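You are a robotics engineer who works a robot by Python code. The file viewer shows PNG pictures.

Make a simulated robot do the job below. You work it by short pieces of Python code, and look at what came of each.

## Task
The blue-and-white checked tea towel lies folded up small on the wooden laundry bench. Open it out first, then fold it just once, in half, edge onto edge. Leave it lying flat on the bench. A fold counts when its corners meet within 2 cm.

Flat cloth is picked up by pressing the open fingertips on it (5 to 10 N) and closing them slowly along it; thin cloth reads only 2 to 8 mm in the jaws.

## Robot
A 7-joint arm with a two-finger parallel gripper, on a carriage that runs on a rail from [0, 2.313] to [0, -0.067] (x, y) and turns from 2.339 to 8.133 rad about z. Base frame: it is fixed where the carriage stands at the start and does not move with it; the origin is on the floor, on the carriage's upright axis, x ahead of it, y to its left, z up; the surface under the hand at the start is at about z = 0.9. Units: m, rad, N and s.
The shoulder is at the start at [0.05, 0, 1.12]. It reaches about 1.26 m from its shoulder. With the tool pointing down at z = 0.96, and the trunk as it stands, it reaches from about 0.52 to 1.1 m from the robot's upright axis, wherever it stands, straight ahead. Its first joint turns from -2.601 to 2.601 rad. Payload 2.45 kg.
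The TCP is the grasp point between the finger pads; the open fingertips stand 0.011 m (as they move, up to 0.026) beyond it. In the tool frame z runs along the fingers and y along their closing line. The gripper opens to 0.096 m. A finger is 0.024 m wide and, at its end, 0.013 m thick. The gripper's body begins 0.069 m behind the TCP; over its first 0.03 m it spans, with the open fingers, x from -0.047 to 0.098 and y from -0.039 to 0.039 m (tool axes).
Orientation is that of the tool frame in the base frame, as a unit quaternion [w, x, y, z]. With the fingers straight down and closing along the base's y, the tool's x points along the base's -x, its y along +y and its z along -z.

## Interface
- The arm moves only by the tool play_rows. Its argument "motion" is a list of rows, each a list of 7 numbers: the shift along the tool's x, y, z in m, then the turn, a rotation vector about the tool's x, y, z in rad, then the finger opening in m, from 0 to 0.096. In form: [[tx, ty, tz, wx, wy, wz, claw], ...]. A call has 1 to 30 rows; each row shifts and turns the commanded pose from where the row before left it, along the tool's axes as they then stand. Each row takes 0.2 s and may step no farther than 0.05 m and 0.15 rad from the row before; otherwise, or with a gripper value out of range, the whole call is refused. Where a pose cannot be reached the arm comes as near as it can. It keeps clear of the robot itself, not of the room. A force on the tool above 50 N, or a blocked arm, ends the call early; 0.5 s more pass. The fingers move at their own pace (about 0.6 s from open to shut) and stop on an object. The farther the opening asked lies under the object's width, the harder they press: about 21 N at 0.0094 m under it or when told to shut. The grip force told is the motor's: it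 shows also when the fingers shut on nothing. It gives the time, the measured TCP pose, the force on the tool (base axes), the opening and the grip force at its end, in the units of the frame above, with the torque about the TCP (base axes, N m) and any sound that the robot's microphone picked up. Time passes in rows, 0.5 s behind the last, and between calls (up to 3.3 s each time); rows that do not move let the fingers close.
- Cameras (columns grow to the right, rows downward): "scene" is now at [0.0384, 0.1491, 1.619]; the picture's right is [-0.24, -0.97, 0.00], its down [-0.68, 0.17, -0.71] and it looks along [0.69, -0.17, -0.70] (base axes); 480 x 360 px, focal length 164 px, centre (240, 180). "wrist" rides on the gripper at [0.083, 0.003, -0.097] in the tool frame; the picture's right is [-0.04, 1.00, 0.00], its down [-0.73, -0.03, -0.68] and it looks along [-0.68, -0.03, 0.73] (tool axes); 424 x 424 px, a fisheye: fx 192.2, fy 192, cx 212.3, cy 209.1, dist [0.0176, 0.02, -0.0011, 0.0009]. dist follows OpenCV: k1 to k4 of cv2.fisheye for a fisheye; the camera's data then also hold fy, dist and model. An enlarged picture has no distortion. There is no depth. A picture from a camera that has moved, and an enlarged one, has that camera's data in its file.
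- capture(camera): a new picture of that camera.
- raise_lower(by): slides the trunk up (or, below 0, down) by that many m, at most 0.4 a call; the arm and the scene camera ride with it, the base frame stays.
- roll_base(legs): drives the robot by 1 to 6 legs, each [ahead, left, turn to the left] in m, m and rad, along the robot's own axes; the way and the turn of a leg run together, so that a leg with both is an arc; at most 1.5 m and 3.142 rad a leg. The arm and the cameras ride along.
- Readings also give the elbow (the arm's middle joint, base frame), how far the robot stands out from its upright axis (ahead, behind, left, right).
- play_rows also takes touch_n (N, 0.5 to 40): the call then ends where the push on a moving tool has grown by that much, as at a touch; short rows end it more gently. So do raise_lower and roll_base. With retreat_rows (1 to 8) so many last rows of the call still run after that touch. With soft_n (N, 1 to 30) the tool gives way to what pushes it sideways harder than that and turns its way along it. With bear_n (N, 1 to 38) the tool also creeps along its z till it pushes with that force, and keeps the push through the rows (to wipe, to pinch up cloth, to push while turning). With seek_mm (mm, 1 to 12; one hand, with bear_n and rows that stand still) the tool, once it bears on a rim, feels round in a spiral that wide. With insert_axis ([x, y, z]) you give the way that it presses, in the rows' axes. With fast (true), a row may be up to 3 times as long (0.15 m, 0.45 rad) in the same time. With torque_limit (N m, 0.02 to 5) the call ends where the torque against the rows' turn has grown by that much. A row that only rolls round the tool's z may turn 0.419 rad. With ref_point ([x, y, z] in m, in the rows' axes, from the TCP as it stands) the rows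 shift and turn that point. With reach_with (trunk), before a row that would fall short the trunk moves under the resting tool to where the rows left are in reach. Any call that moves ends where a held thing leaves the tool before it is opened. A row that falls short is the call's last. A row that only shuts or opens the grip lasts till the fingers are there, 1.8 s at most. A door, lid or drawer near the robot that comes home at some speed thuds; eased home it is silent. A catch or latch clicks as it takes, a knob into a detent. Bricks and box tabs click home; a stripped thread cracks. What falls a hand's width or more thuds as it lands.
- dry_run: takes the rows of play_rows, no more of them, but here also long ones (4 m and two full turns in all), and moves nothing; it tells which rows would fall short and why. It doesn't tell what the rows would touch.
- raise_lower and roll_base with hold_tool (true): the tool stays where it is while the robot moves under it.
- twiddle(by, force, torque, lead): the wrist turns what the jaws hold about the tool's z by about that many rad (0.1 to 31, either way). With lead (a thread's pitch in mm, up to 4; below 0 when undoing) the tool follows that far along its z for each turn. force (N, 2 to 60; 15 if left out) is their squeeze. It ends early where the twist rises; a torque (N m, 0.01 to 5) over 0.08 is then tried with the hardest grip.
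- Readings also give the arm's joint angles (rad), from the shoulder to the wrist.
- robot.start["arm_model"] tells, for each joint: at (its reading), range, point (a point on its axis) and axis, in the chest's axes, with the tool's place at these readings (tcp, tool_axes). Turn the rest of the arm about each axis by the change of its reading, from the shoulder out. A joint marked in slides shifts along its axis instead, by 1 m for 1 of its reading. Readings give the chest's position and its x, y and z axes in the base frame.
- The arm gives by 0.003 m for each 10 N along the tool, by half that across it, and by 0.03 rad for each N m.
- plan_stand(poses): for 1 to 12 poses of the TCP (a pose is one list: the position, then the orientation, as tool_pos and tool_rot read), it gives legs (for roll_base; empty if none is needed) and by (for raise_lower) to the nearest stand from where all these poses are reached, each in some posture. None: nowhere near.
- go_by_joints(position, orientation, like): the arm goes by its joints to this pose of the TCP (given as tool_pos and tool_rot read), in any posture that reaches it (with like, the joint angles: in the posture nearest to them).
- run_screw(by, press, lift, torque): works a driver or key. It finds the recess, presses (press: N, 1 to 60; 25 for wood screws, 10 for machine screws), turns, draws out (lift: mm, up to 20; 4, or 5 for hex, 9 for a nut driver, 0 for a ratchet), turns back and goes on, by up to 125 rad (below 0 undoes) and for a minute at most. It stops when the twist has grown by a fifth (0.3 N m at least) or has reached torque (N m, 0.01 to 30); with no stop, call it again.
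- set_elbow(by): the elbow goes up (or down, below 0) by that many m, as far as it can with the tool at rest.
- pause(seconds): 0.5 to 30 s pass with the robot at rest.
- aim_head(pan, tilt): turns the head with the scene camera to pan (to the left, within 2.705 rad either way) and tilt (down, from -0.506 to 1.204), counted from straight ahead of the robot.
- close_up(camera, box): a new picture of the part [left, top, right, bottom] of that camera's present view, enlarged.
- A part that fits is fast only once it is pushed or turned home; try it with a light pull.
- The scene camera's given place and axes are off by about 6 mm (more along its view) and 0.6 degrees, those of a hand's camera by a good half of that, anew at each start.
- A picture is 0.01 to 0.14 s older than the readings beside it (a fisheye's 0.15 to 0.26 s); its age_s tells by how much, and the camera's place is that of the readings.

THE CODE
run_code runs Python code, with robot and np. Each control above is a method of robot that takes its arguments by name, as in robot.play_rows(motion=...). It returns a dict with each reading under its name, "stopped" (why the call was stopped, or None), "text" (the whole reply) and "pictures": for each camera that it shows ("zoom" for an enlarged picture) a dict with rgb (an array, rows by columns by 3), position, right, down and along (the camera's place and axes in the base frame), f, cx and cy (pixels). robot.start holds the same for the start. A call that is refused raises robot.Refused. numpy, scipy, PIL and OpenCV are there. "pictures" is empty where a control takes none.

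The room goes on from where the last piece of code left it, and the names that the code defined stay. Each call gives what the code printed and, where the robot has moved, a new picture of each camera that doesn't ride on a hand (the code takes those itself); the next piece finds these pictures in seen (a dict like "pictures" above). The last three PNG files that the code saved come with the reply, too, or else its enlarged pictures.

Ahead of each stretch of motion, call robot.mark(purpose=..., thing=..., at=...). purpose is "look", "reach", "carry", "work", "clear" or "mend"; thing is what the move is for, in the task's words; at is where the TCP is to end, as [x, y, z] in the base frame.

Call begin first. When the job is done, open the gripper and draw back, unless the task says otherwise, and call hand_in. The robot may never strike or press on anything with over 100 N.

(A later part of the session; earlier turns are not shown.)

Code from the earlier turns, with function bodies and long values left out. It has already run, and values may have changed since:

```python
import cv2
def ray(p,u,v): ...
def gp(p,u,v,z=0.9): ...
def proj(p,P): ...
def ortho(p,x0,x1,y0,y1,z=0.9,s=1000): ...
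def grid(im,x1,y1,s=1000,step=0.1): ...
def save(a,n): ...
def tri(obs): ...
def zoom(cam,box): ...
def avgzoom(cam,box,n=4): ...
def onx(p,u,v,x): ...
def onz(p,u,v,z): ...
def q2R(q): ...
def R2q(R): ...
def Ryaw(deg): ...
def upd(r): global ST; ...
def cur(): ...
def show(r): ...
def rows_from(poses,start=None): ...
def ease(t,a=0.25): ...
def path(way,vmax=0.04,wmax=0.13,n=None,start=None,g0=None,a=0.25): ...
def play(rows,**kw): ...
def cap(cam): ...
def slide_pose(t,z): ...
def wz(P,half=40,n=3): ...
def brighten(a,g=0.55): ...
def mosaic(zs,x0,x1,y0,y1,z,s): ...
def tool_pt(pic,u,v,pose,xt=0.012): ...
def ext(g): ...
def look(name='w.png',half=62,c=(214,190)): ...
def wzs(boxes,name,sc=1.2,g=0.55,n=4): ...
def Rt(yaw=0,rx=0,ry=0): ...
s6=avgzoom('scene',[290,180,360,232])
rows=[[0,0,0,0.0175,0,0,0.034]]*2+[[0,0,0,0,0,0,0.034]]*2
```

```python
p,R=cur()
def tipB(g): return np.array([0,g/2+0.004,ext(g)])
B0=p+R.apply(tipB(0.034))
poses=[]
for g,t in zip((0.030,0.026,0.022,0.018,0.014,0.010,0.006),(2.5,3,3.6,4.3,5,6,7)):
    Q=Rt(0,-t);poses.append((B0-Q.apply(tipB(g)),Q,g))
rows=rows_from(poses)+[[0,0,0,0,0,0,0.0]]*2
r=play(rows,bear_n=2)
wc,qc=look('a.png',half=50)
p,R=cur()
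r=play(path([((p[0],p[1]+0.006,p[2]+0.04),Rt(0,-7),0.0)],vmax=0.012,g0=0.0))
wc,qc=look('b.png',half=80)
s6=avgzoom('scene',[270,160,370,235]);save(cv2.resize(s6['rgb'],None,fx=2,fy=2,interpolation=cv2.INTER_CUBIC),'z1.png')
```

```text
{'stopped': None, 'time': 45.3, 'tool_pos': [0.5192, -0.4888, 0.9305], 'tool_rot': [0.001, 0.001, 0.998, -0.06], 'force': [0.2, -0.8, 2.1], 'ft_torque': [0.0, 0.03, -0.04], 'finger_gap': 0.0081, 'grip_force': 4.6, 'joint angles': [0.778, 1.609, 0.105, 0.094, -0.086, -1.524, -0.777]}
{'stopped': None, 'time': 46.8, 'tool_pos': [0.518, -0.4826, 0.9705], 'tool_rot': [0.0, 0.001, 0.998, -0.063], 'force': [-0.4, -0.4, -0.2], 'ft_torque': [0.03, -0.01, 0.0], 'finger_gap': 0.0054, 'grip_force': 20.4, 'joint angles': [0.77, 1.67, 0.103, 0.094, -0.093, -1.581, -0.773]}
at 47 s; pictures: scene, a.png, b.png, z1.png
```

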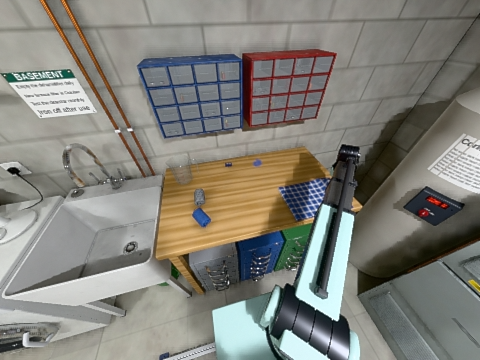

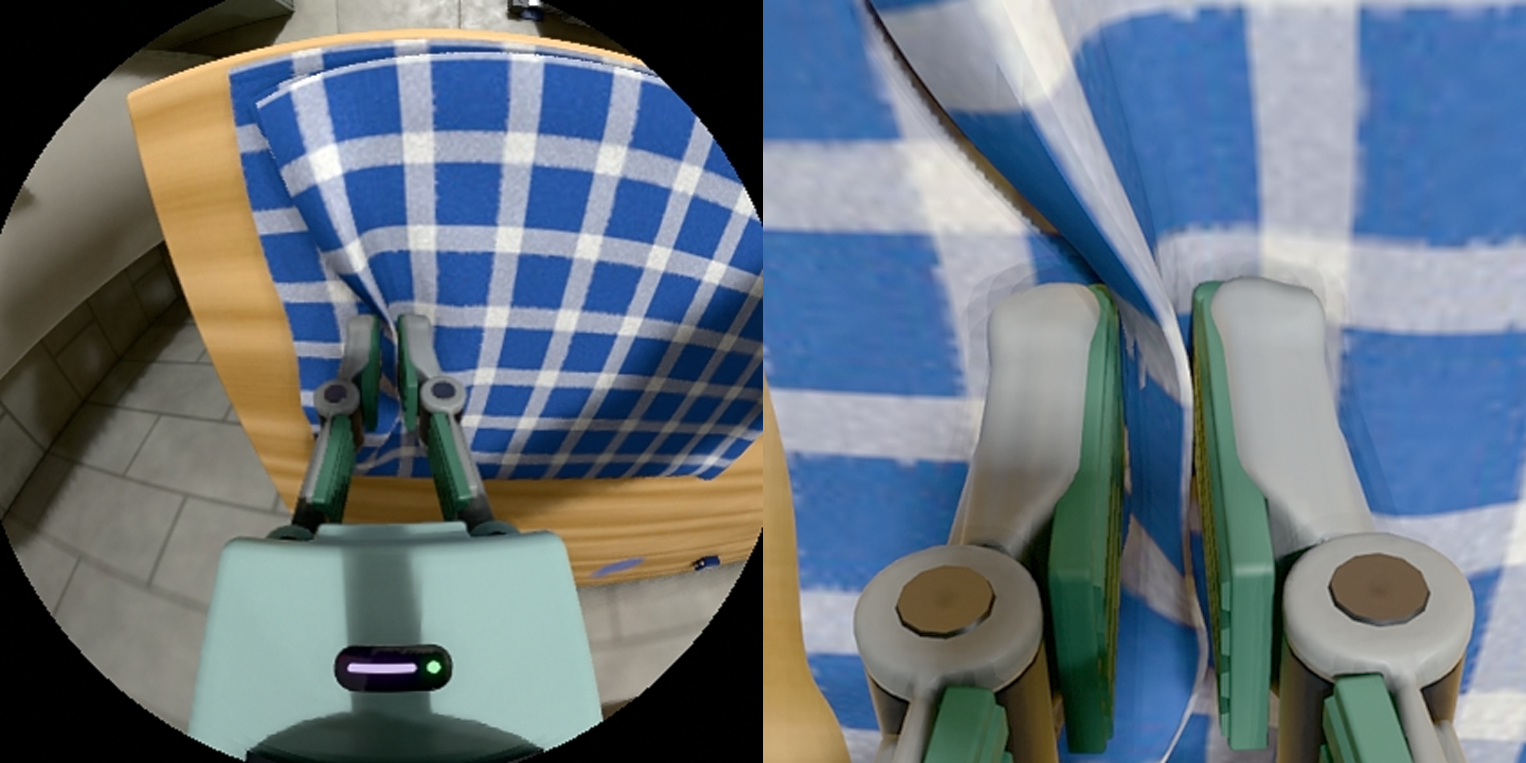

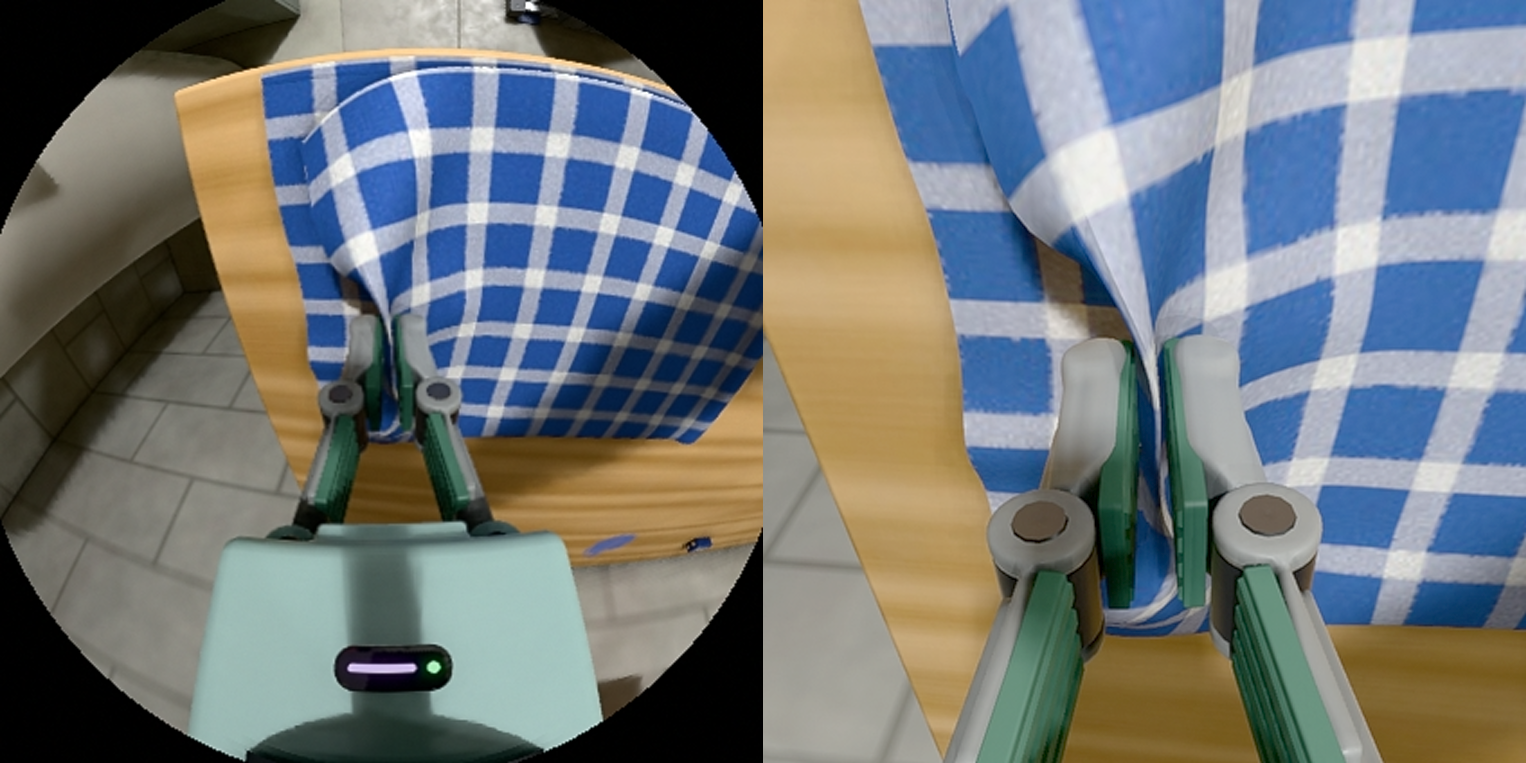

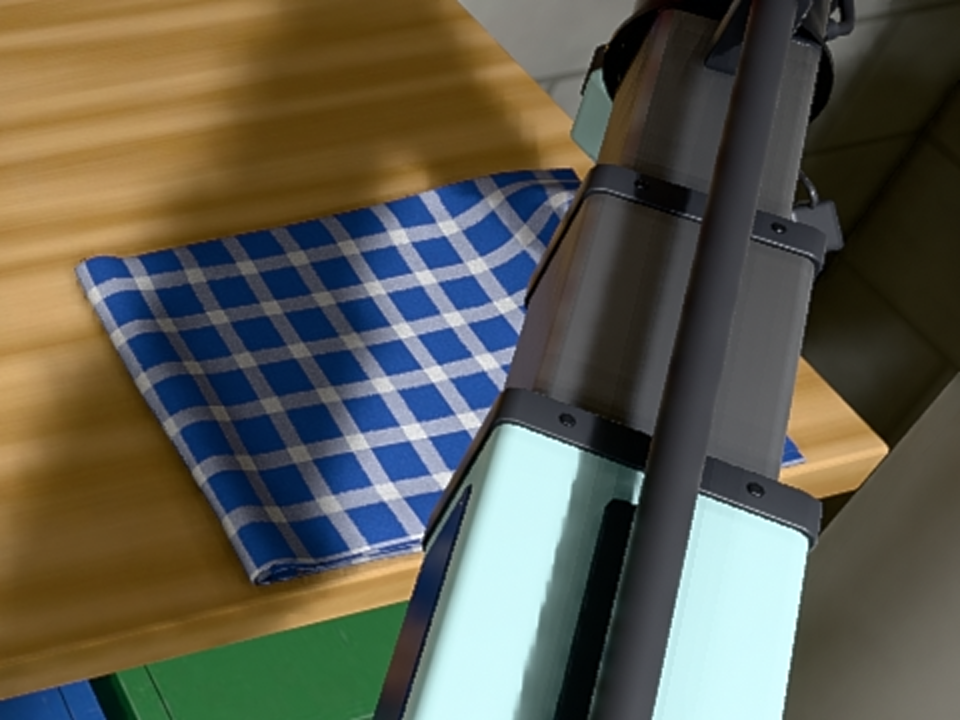

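```python
def tip2tcp(T,Q,g=0.004): return np.asarray(T)-Q.apply([0,0,0.025])
p,R=cur();T0=p+R.apply([0,0,0.025]);print(T0)
X=0.518
def flip2(th):
    T=np.array([X,-0.2-0.285*np.cos(th),0.91+0.20*np.sin(th)])
    t=np.interp(th,[0.17,0.9,1.6,np.pi],[-7,0,-8,-35]);Q=Rt(0,t)
    return (tip2tcp(T,Q),Q,0.0)
way=[flip2(t) for t in np.linspace(0.35,2.45,8)]
rows=path(way,vmax=0.028,g0=0.0)
rows2=path([flip2(t) for t in np.linspace(2.6,3.08,4)],vmax=0.02,g0=0.0,start=way[-1][:2])
print(len(rows),robot.dry_run(motion=rows)['text'])
print(robot.dry_run(motion=rows_from([flip2(t) for t in np.linspace(0.35,3.08,20)]))['text'])
robot.mark(purpose='work',thing='tea towel (open the first fold)',at=[float(v) for v in flip2(3.08)[0]])
r=play(rows)
def sview(box=(170,130,370,280),name='z1.png',sc=2.5):
    q=avgzoom('scene',list(box),2);save(cv2.resize(q['rgb'],None,fx=sc,fy=sc,interpolation=cv2.INTER_CUBIC),name);return q
wc,qc=look('b.png',half=100);sq=sview()
```

```text
[ 0.51799685 -0.48574378  0.94569846]
29 every row is in reach
every row is in reach
{'stopped': None, 'time': 53.0, 'tool_pos': [0.518, 0.0312, 1.0601], 'tool_rot': [-0.002, 0.0, 0.981, -0.194], 'force': [-1.1, -0.8, 0.2], 'ft_torque': [0.04, 0.06, -0.02], 'finger_gap': 0.0048, 'grip_force': 21.0, 'joint angles': [-0.236, 1.855, 0.026, 0.017, -0.407, -1.929, 0.105]}
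at 53 s; pictures: scene, b.png, z1.png
```

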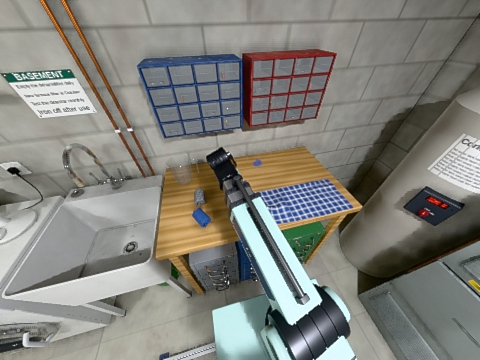

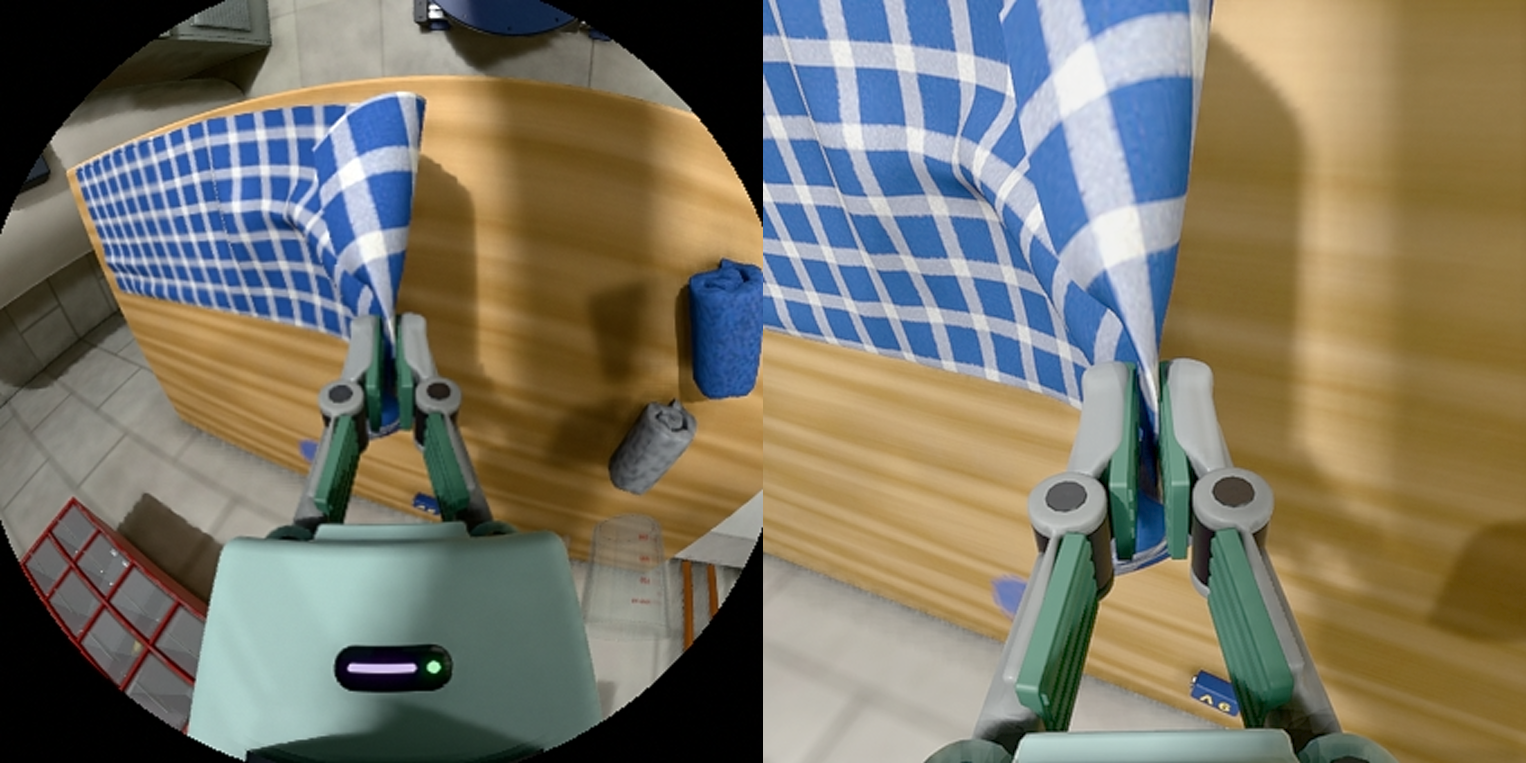

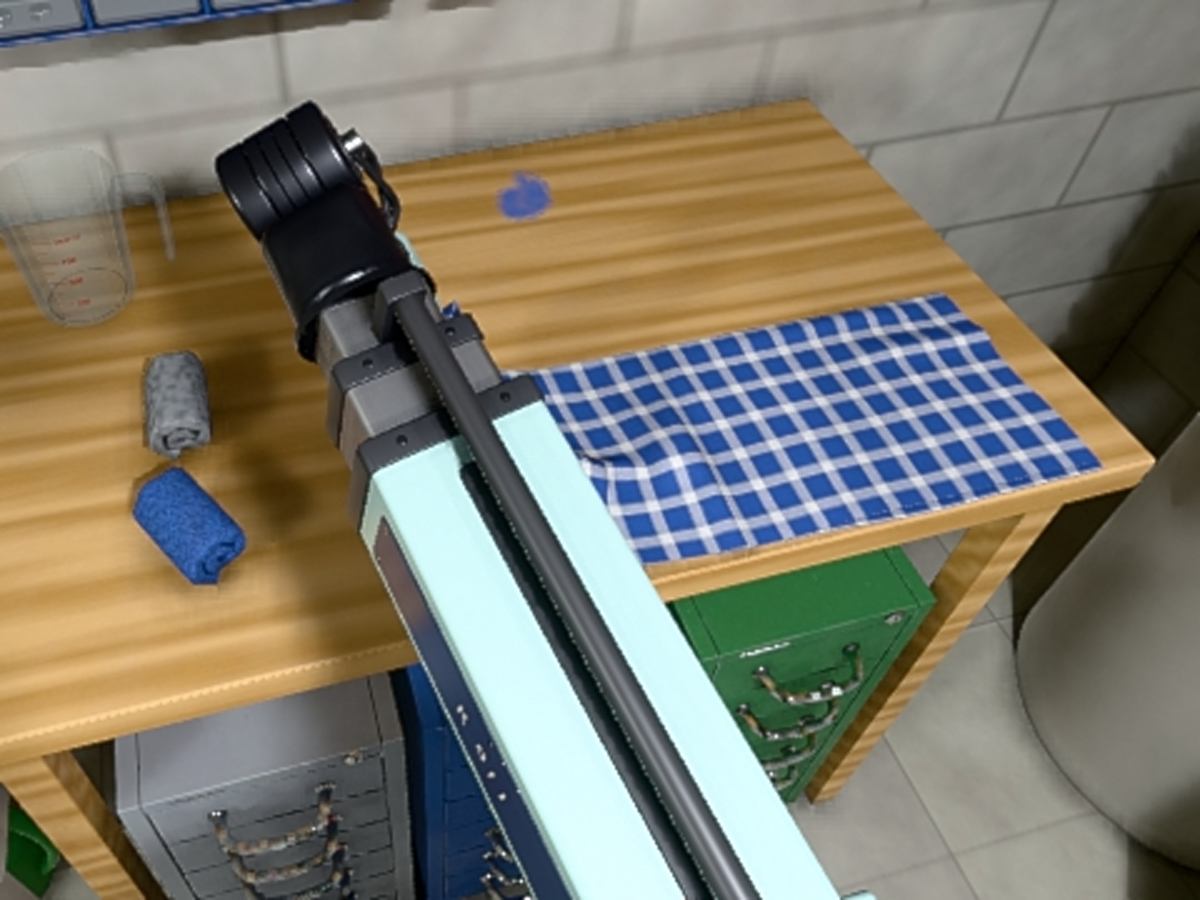

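```python
Q=Rt(0,-35)
way=[flip2(2.65),(tip2tcp((X,0.078,0.96),Rt(0,-31)),Rt(0,-31),0.0),(tip2tcp((X,0.092,0.922),Q),Q,0.0)]
r=play(path(way,vmax=0.022,g0=0.0))
wc,qc=look('a.png',half=100)
robot.mark(purpose='clear',thing='tea towel',at=[0.52,0.13,1.03])
p,R=cur()
rows=[[0,0,0,0,0,0,0.015],[0,0,-0.002,0,0,0,0.03]]
st=(p+R.apply([0,0,-0.002]),R)
rows+=path([(tip2tcp((X,0.135,0.945),Q),Q,0.04),(tip2tcp((X+0.01,0.13,1.02),Rt(0,-15)),Rt(0,-15),0.048)],vmax=0.025,g0=0.03,start=st)
r=play(rows)
wc,qc=look('b.png',half=100);sq=sview()
```

```text
{'stopped': None, 'time': 55.4, 'tool_pos': [0.5188, 0.1051, 0.945], 'tool_rot': [0.0, -0.002, 0.953, -0.302], 'force': [0.5, 0.0, -0.8], 'ft_torque': [0.03, -0.01, 0.0], 'finger_gap': 0.0048, 'grip_force': 20.5, 'joint angles': [-0.456, 1.574, 0.035, 0.026, -0.565, -1.829, 0.375]}
{'stopped': None, 'time': 58.6, 'tool_pos': [0.5248, 0.1366, 1.041], 'tool_rot': [-0.001, 0.001, 0.991, -0.134], 'force': [0.5, 0.4, -0.4], 'ft_torque': [-0.03, -0.01, -0.04], 'finger_gap': 0.0477, 'grip_force': 0.0, 'joint angles': [-0.387, 1.819, 0.038, 0.031, -0.264, -1.913, 0.312]}
at 59 s; pictures: scene, a.png, b.png, z1.png
```

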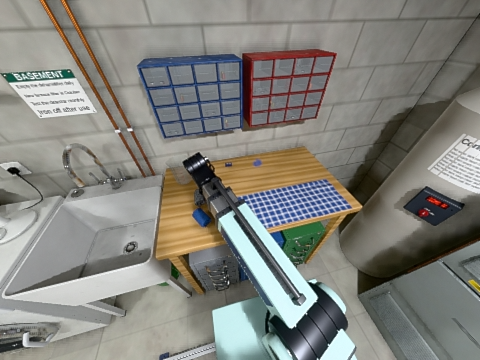

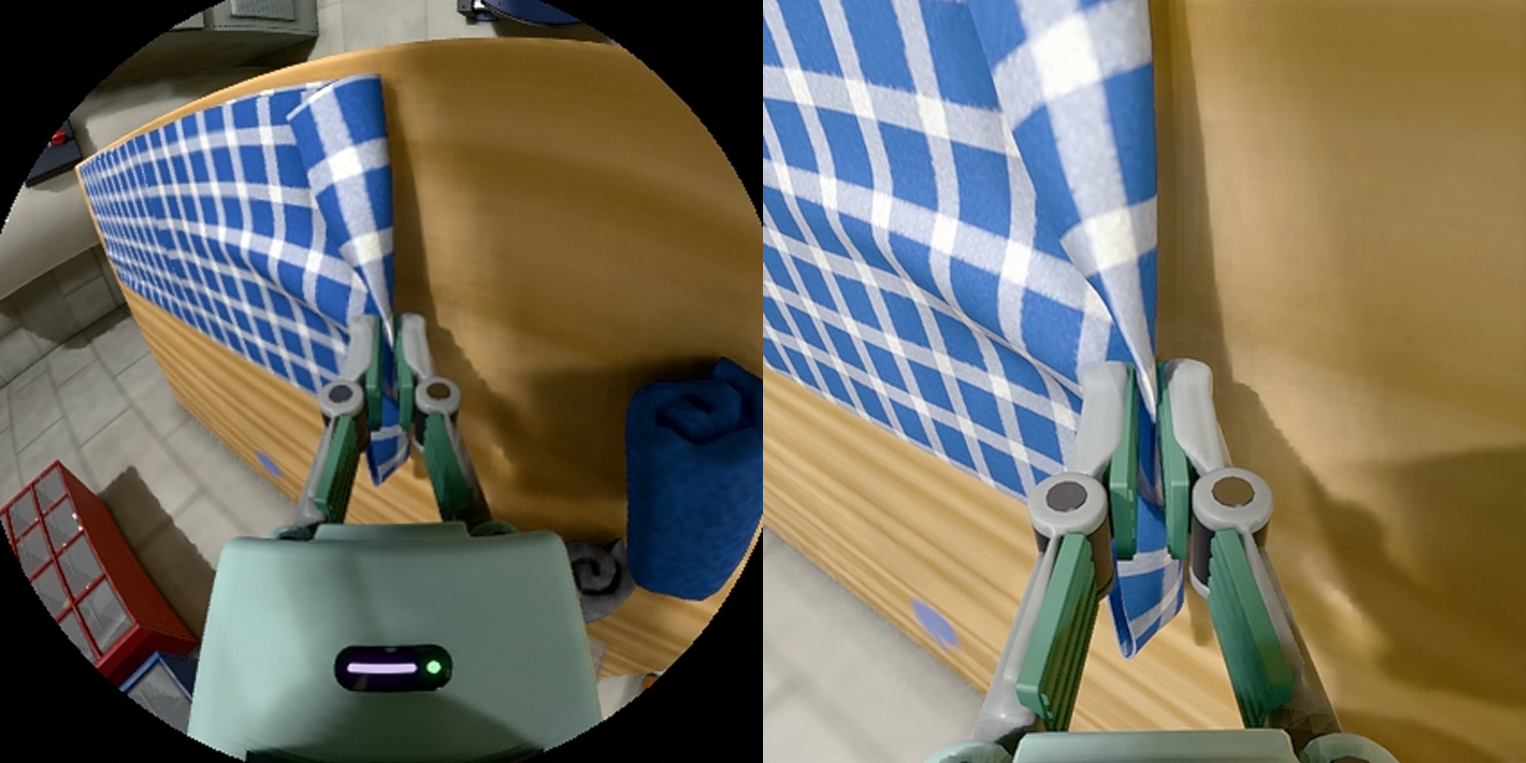

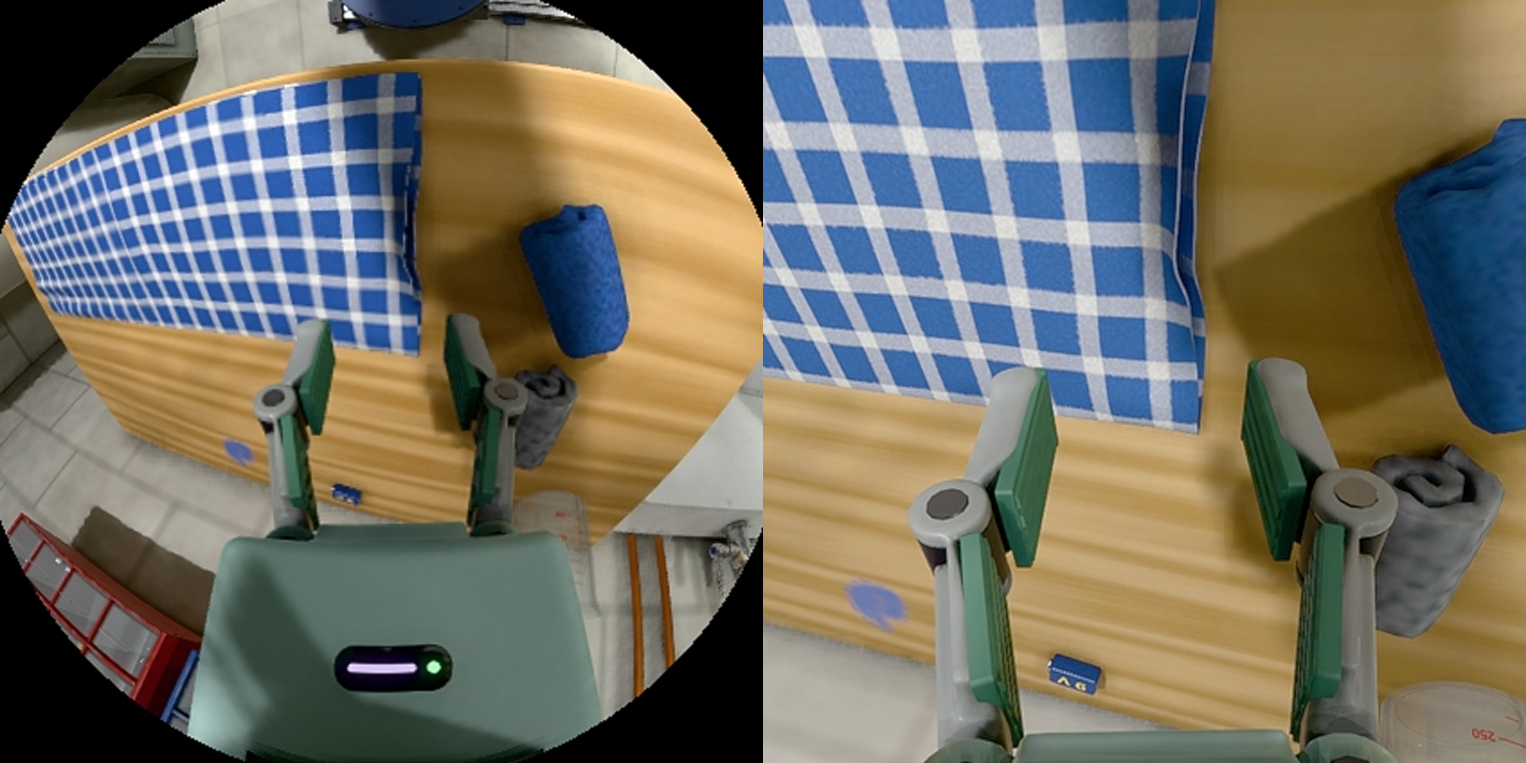

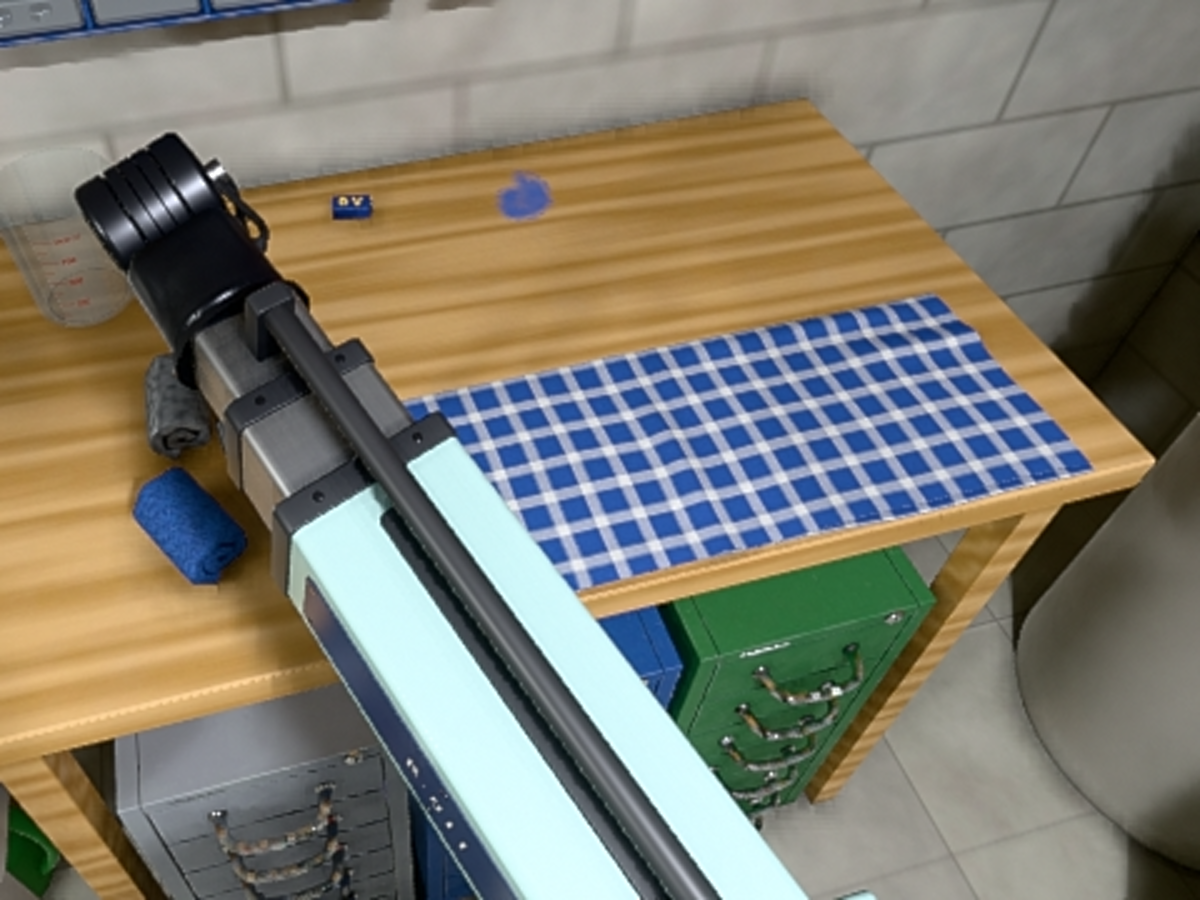

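```python
A=grid(ortho(wc,0.36,0.95,-0.62,0.3,z=0.902,s=1300),0.95,0.3,s=1300);save(A,'o0.png')
zs=[wz((0.41,y,0.902),20) for y in (0.11,0.02,-0.08,-0.2)]
save(np.vstack([np.hstack([brighten(cv2.resize(q['rgb'],None,fx=1.5,fy=1.5,interpolation=cv2.INTER_CUBIC),0.7) for q in zs[i:i+2]]) for i in (0,2)]),'z2.png')
q1=avgzoom('scene',[255,200,315,245]);q2=avgzoom('scene',[300,190,360,235])
save(np.vstack([cv2.resize(q['rgb'][60:260],None,fx=3,fy=3,interpolation=cv2.INTER_CUBIC) for q in (q1,q2)]),'z1.png')
```

```text
at 59 s; pictures: o0.png, z2.png, z1.png
```

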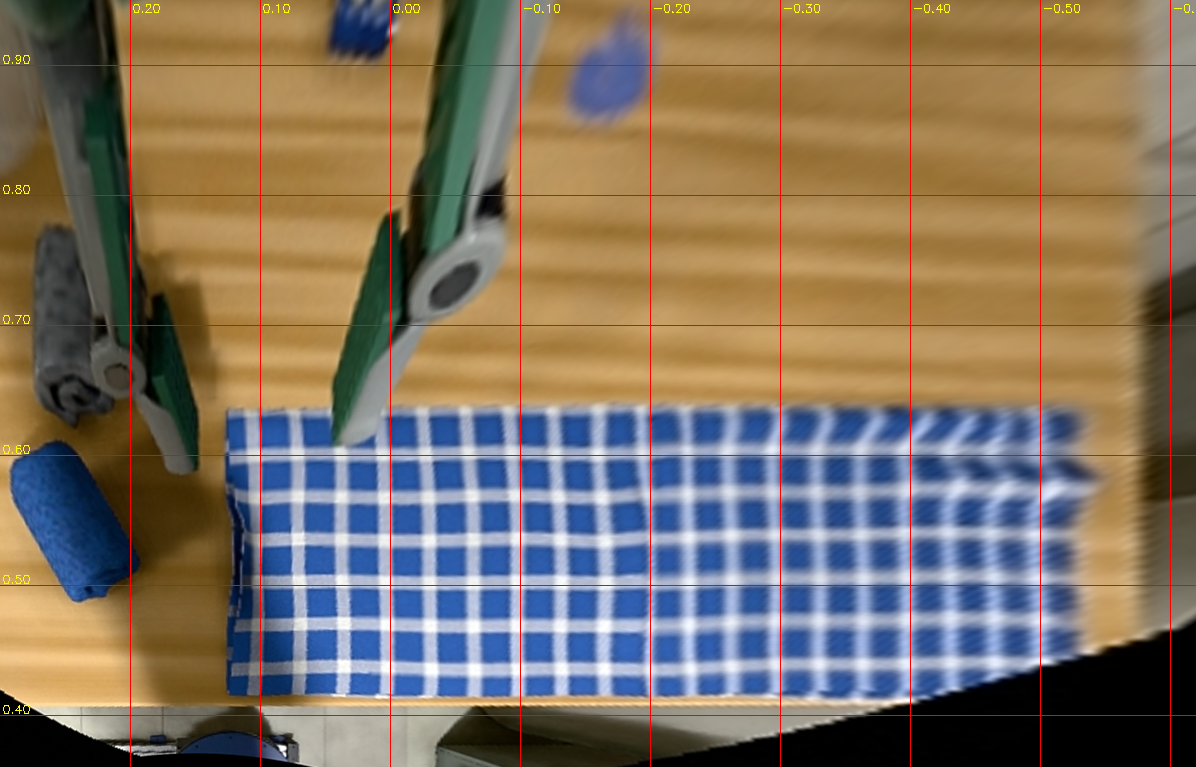

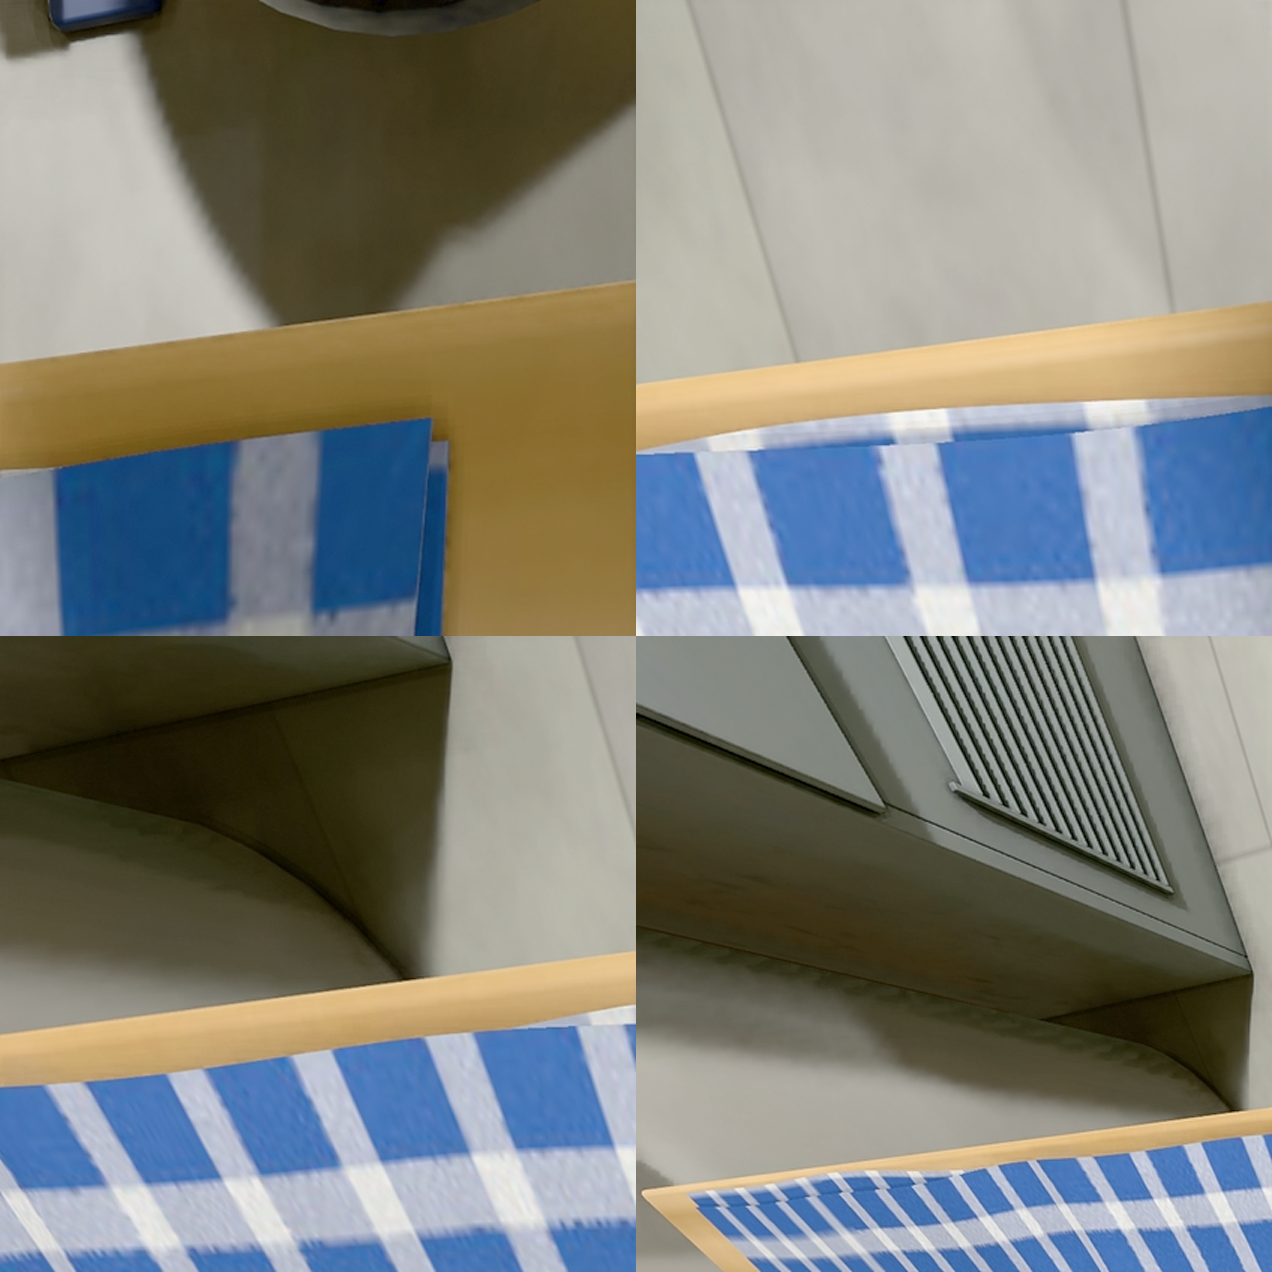

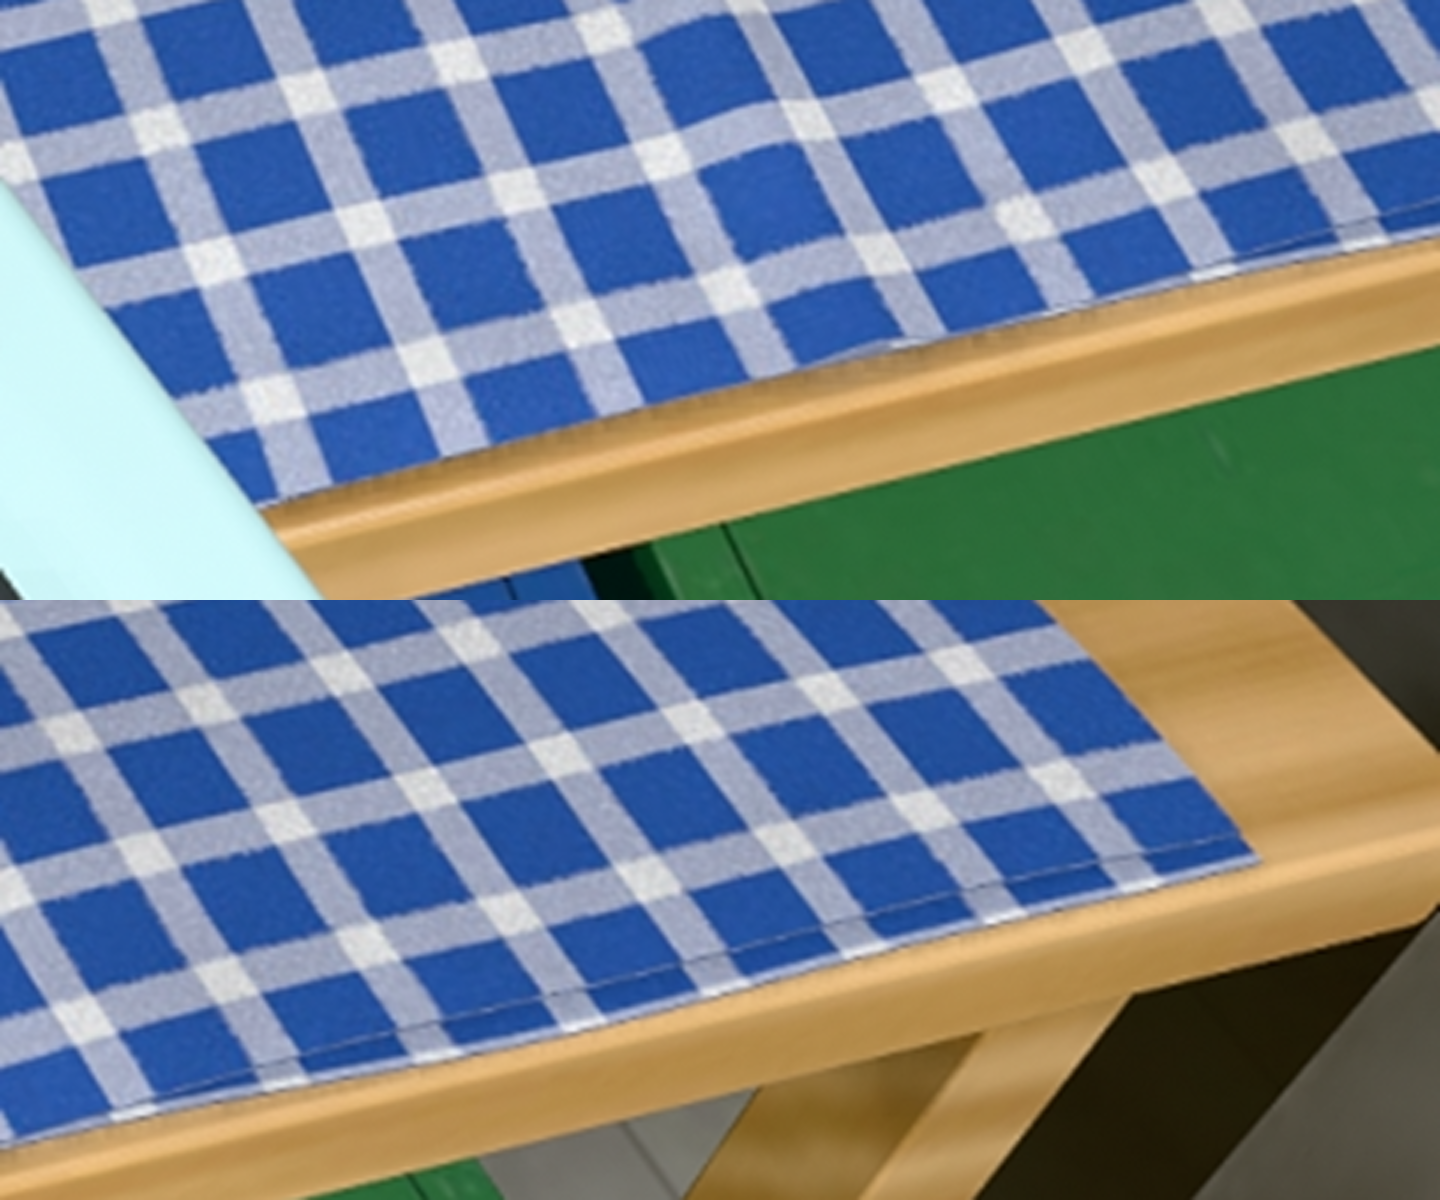

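```python
robot.mark(purpose='reach',thing='top layer of the tea towel',at=[0.441,-0.42,0.928])
rows=path([((0.535,-0.08,1.02),Rt(30,-5),0.048),((0.49,-0.33,0.985),Ryaw(75),0.048),((0.441,-0.42,0.942),Ryaw(90),0.044)],vmax=0.045,wmax=0.145)
print(len(rows),robot.dry_run(motion=rows)['text'])
r=play(rows)
wc,qc=look('a.png',half=50)
zs=[wz((0.418,y,0.902),28) for y in (-0.52,-0.47,-0.42,-0.36)]
m=mosaic([wc]+zs,0.38,0.50,-0.55,-0.33,0.902,5000)
save(grid(m,0.50,-0.33,s=5000,step=0.02),'o0.png')
```

```text
18 every row is in reach
{'stopped': None, 'time': 62.6, 'tool_pos': [0.4443, -0.4186, 0.9409], 'tool_rot': [-0.003, 0.709, -0.706, 0.0], 'force': [-0.9, -0.6, 0.7], 'ft_torque': [0.01, 0.03, 0.03], 'finger_gap': 0.0448, 'grip_force': 0.1, 'joint angles': [0.817, 1.635, 0.061, 0.054, 0.009, -1.637, -2.391]}
at 63 s; pictures: scene, a.png, o0.png
```

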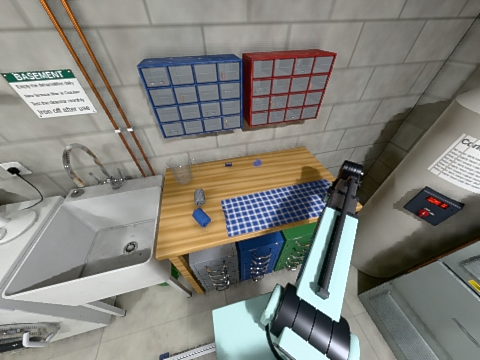

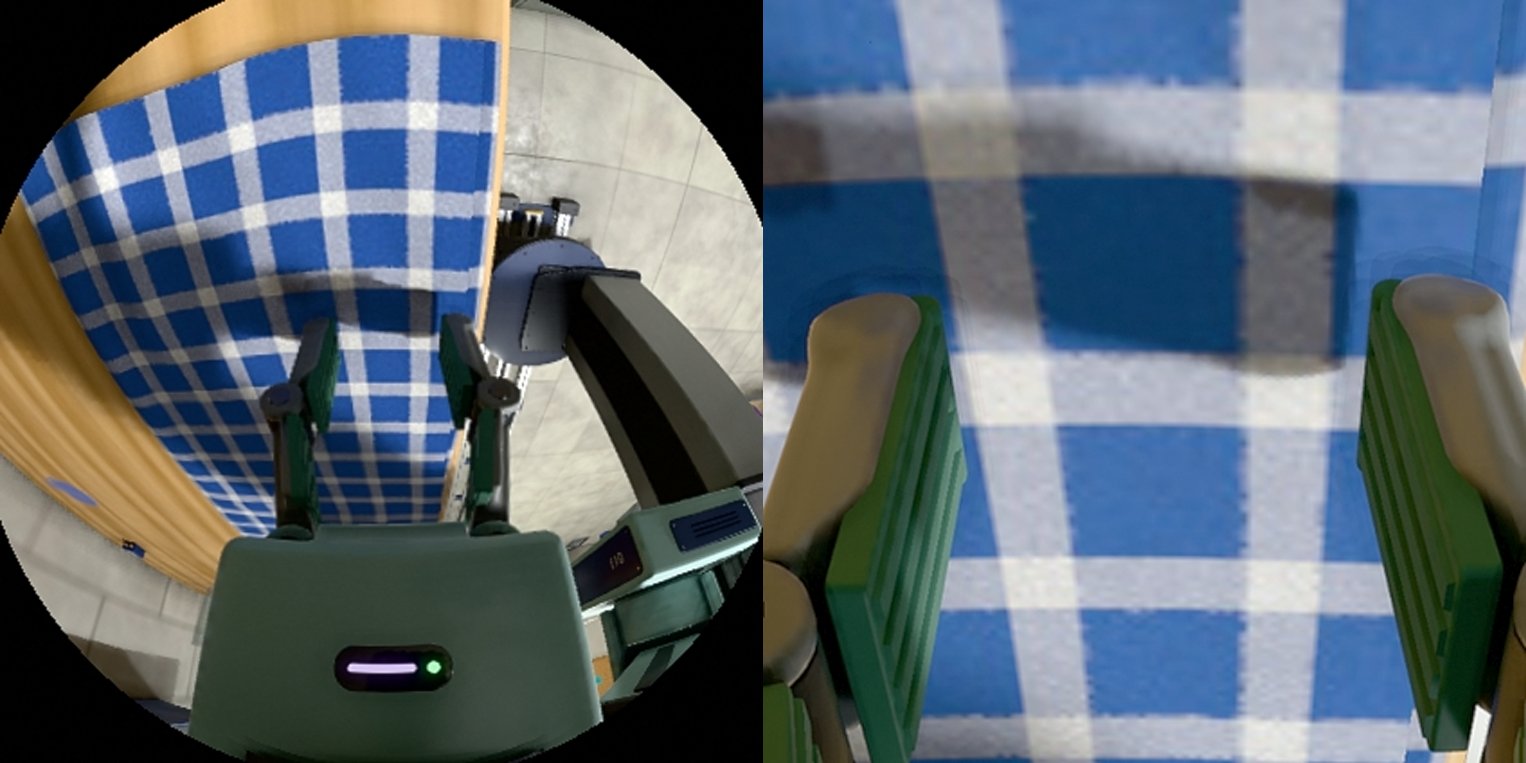

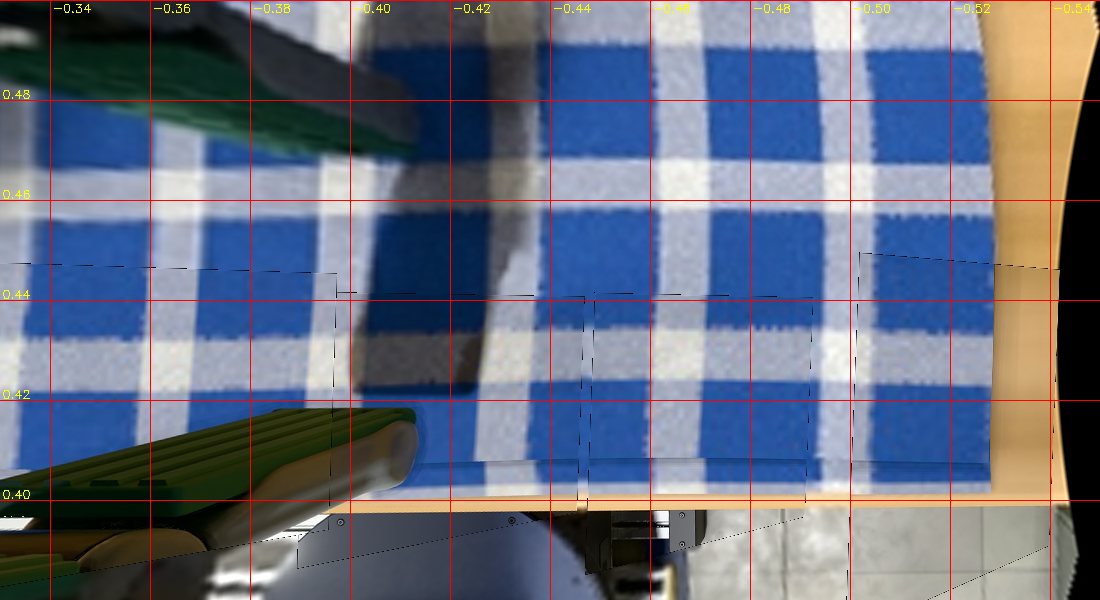

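```python
r=play(path([((0.4285,-0.42,0.933),Rt(90,0,-1.0),0.044)],vmax=0.007,wmax=0.02))
r=play([[0,0,0.0015,0,0,0,0.044]]*7,touch_n=1.5)
wc,qc=look('a.png',half=50)
qs=wzs([(184,186,18),(252,184,18)],'b.png',1.8,0.6,4)
```

```text
{'stopped': None, 'time': 64.0, 'tool_pos': [0.4296, -0.4204, 0.9326], 'tool_rot': [0.006, -0.706, 0.709, -0.002], 'force': [-0.3, 0.3, 0.7], 'ft_torque': [-0.03, 0.0, -0.01], 'finger_gap': 0.0448, 'grip_force': 0.0, 'joint angles': [0.841, 1.623, 0.056, 0.051, 0.012, -1.616, -2.407]}
{'stopped': "stopped in row 7: the force on the tool changed by as much as was asked; the commanded pose now lies on the row's line, as far along as the tool got", 'time': 65.8, 'tool_pos': [0.4284, -0.421, 0.9273], 'tool_rot': [0.005, -0.706, 0.709, -0.003], 'force': [-0.1, 0.2, 1.0], 'ft_torque': [-0.05, 0.01, 0.02], 'finger_gap': 0.0448, 'grip_force': 0.0, 'joint angles': [0.843, 1.613, 0.056, 0.049, 0.01, -1.606, -2.409]}
at 66 s; pictures: scene, a.png, b.png
```

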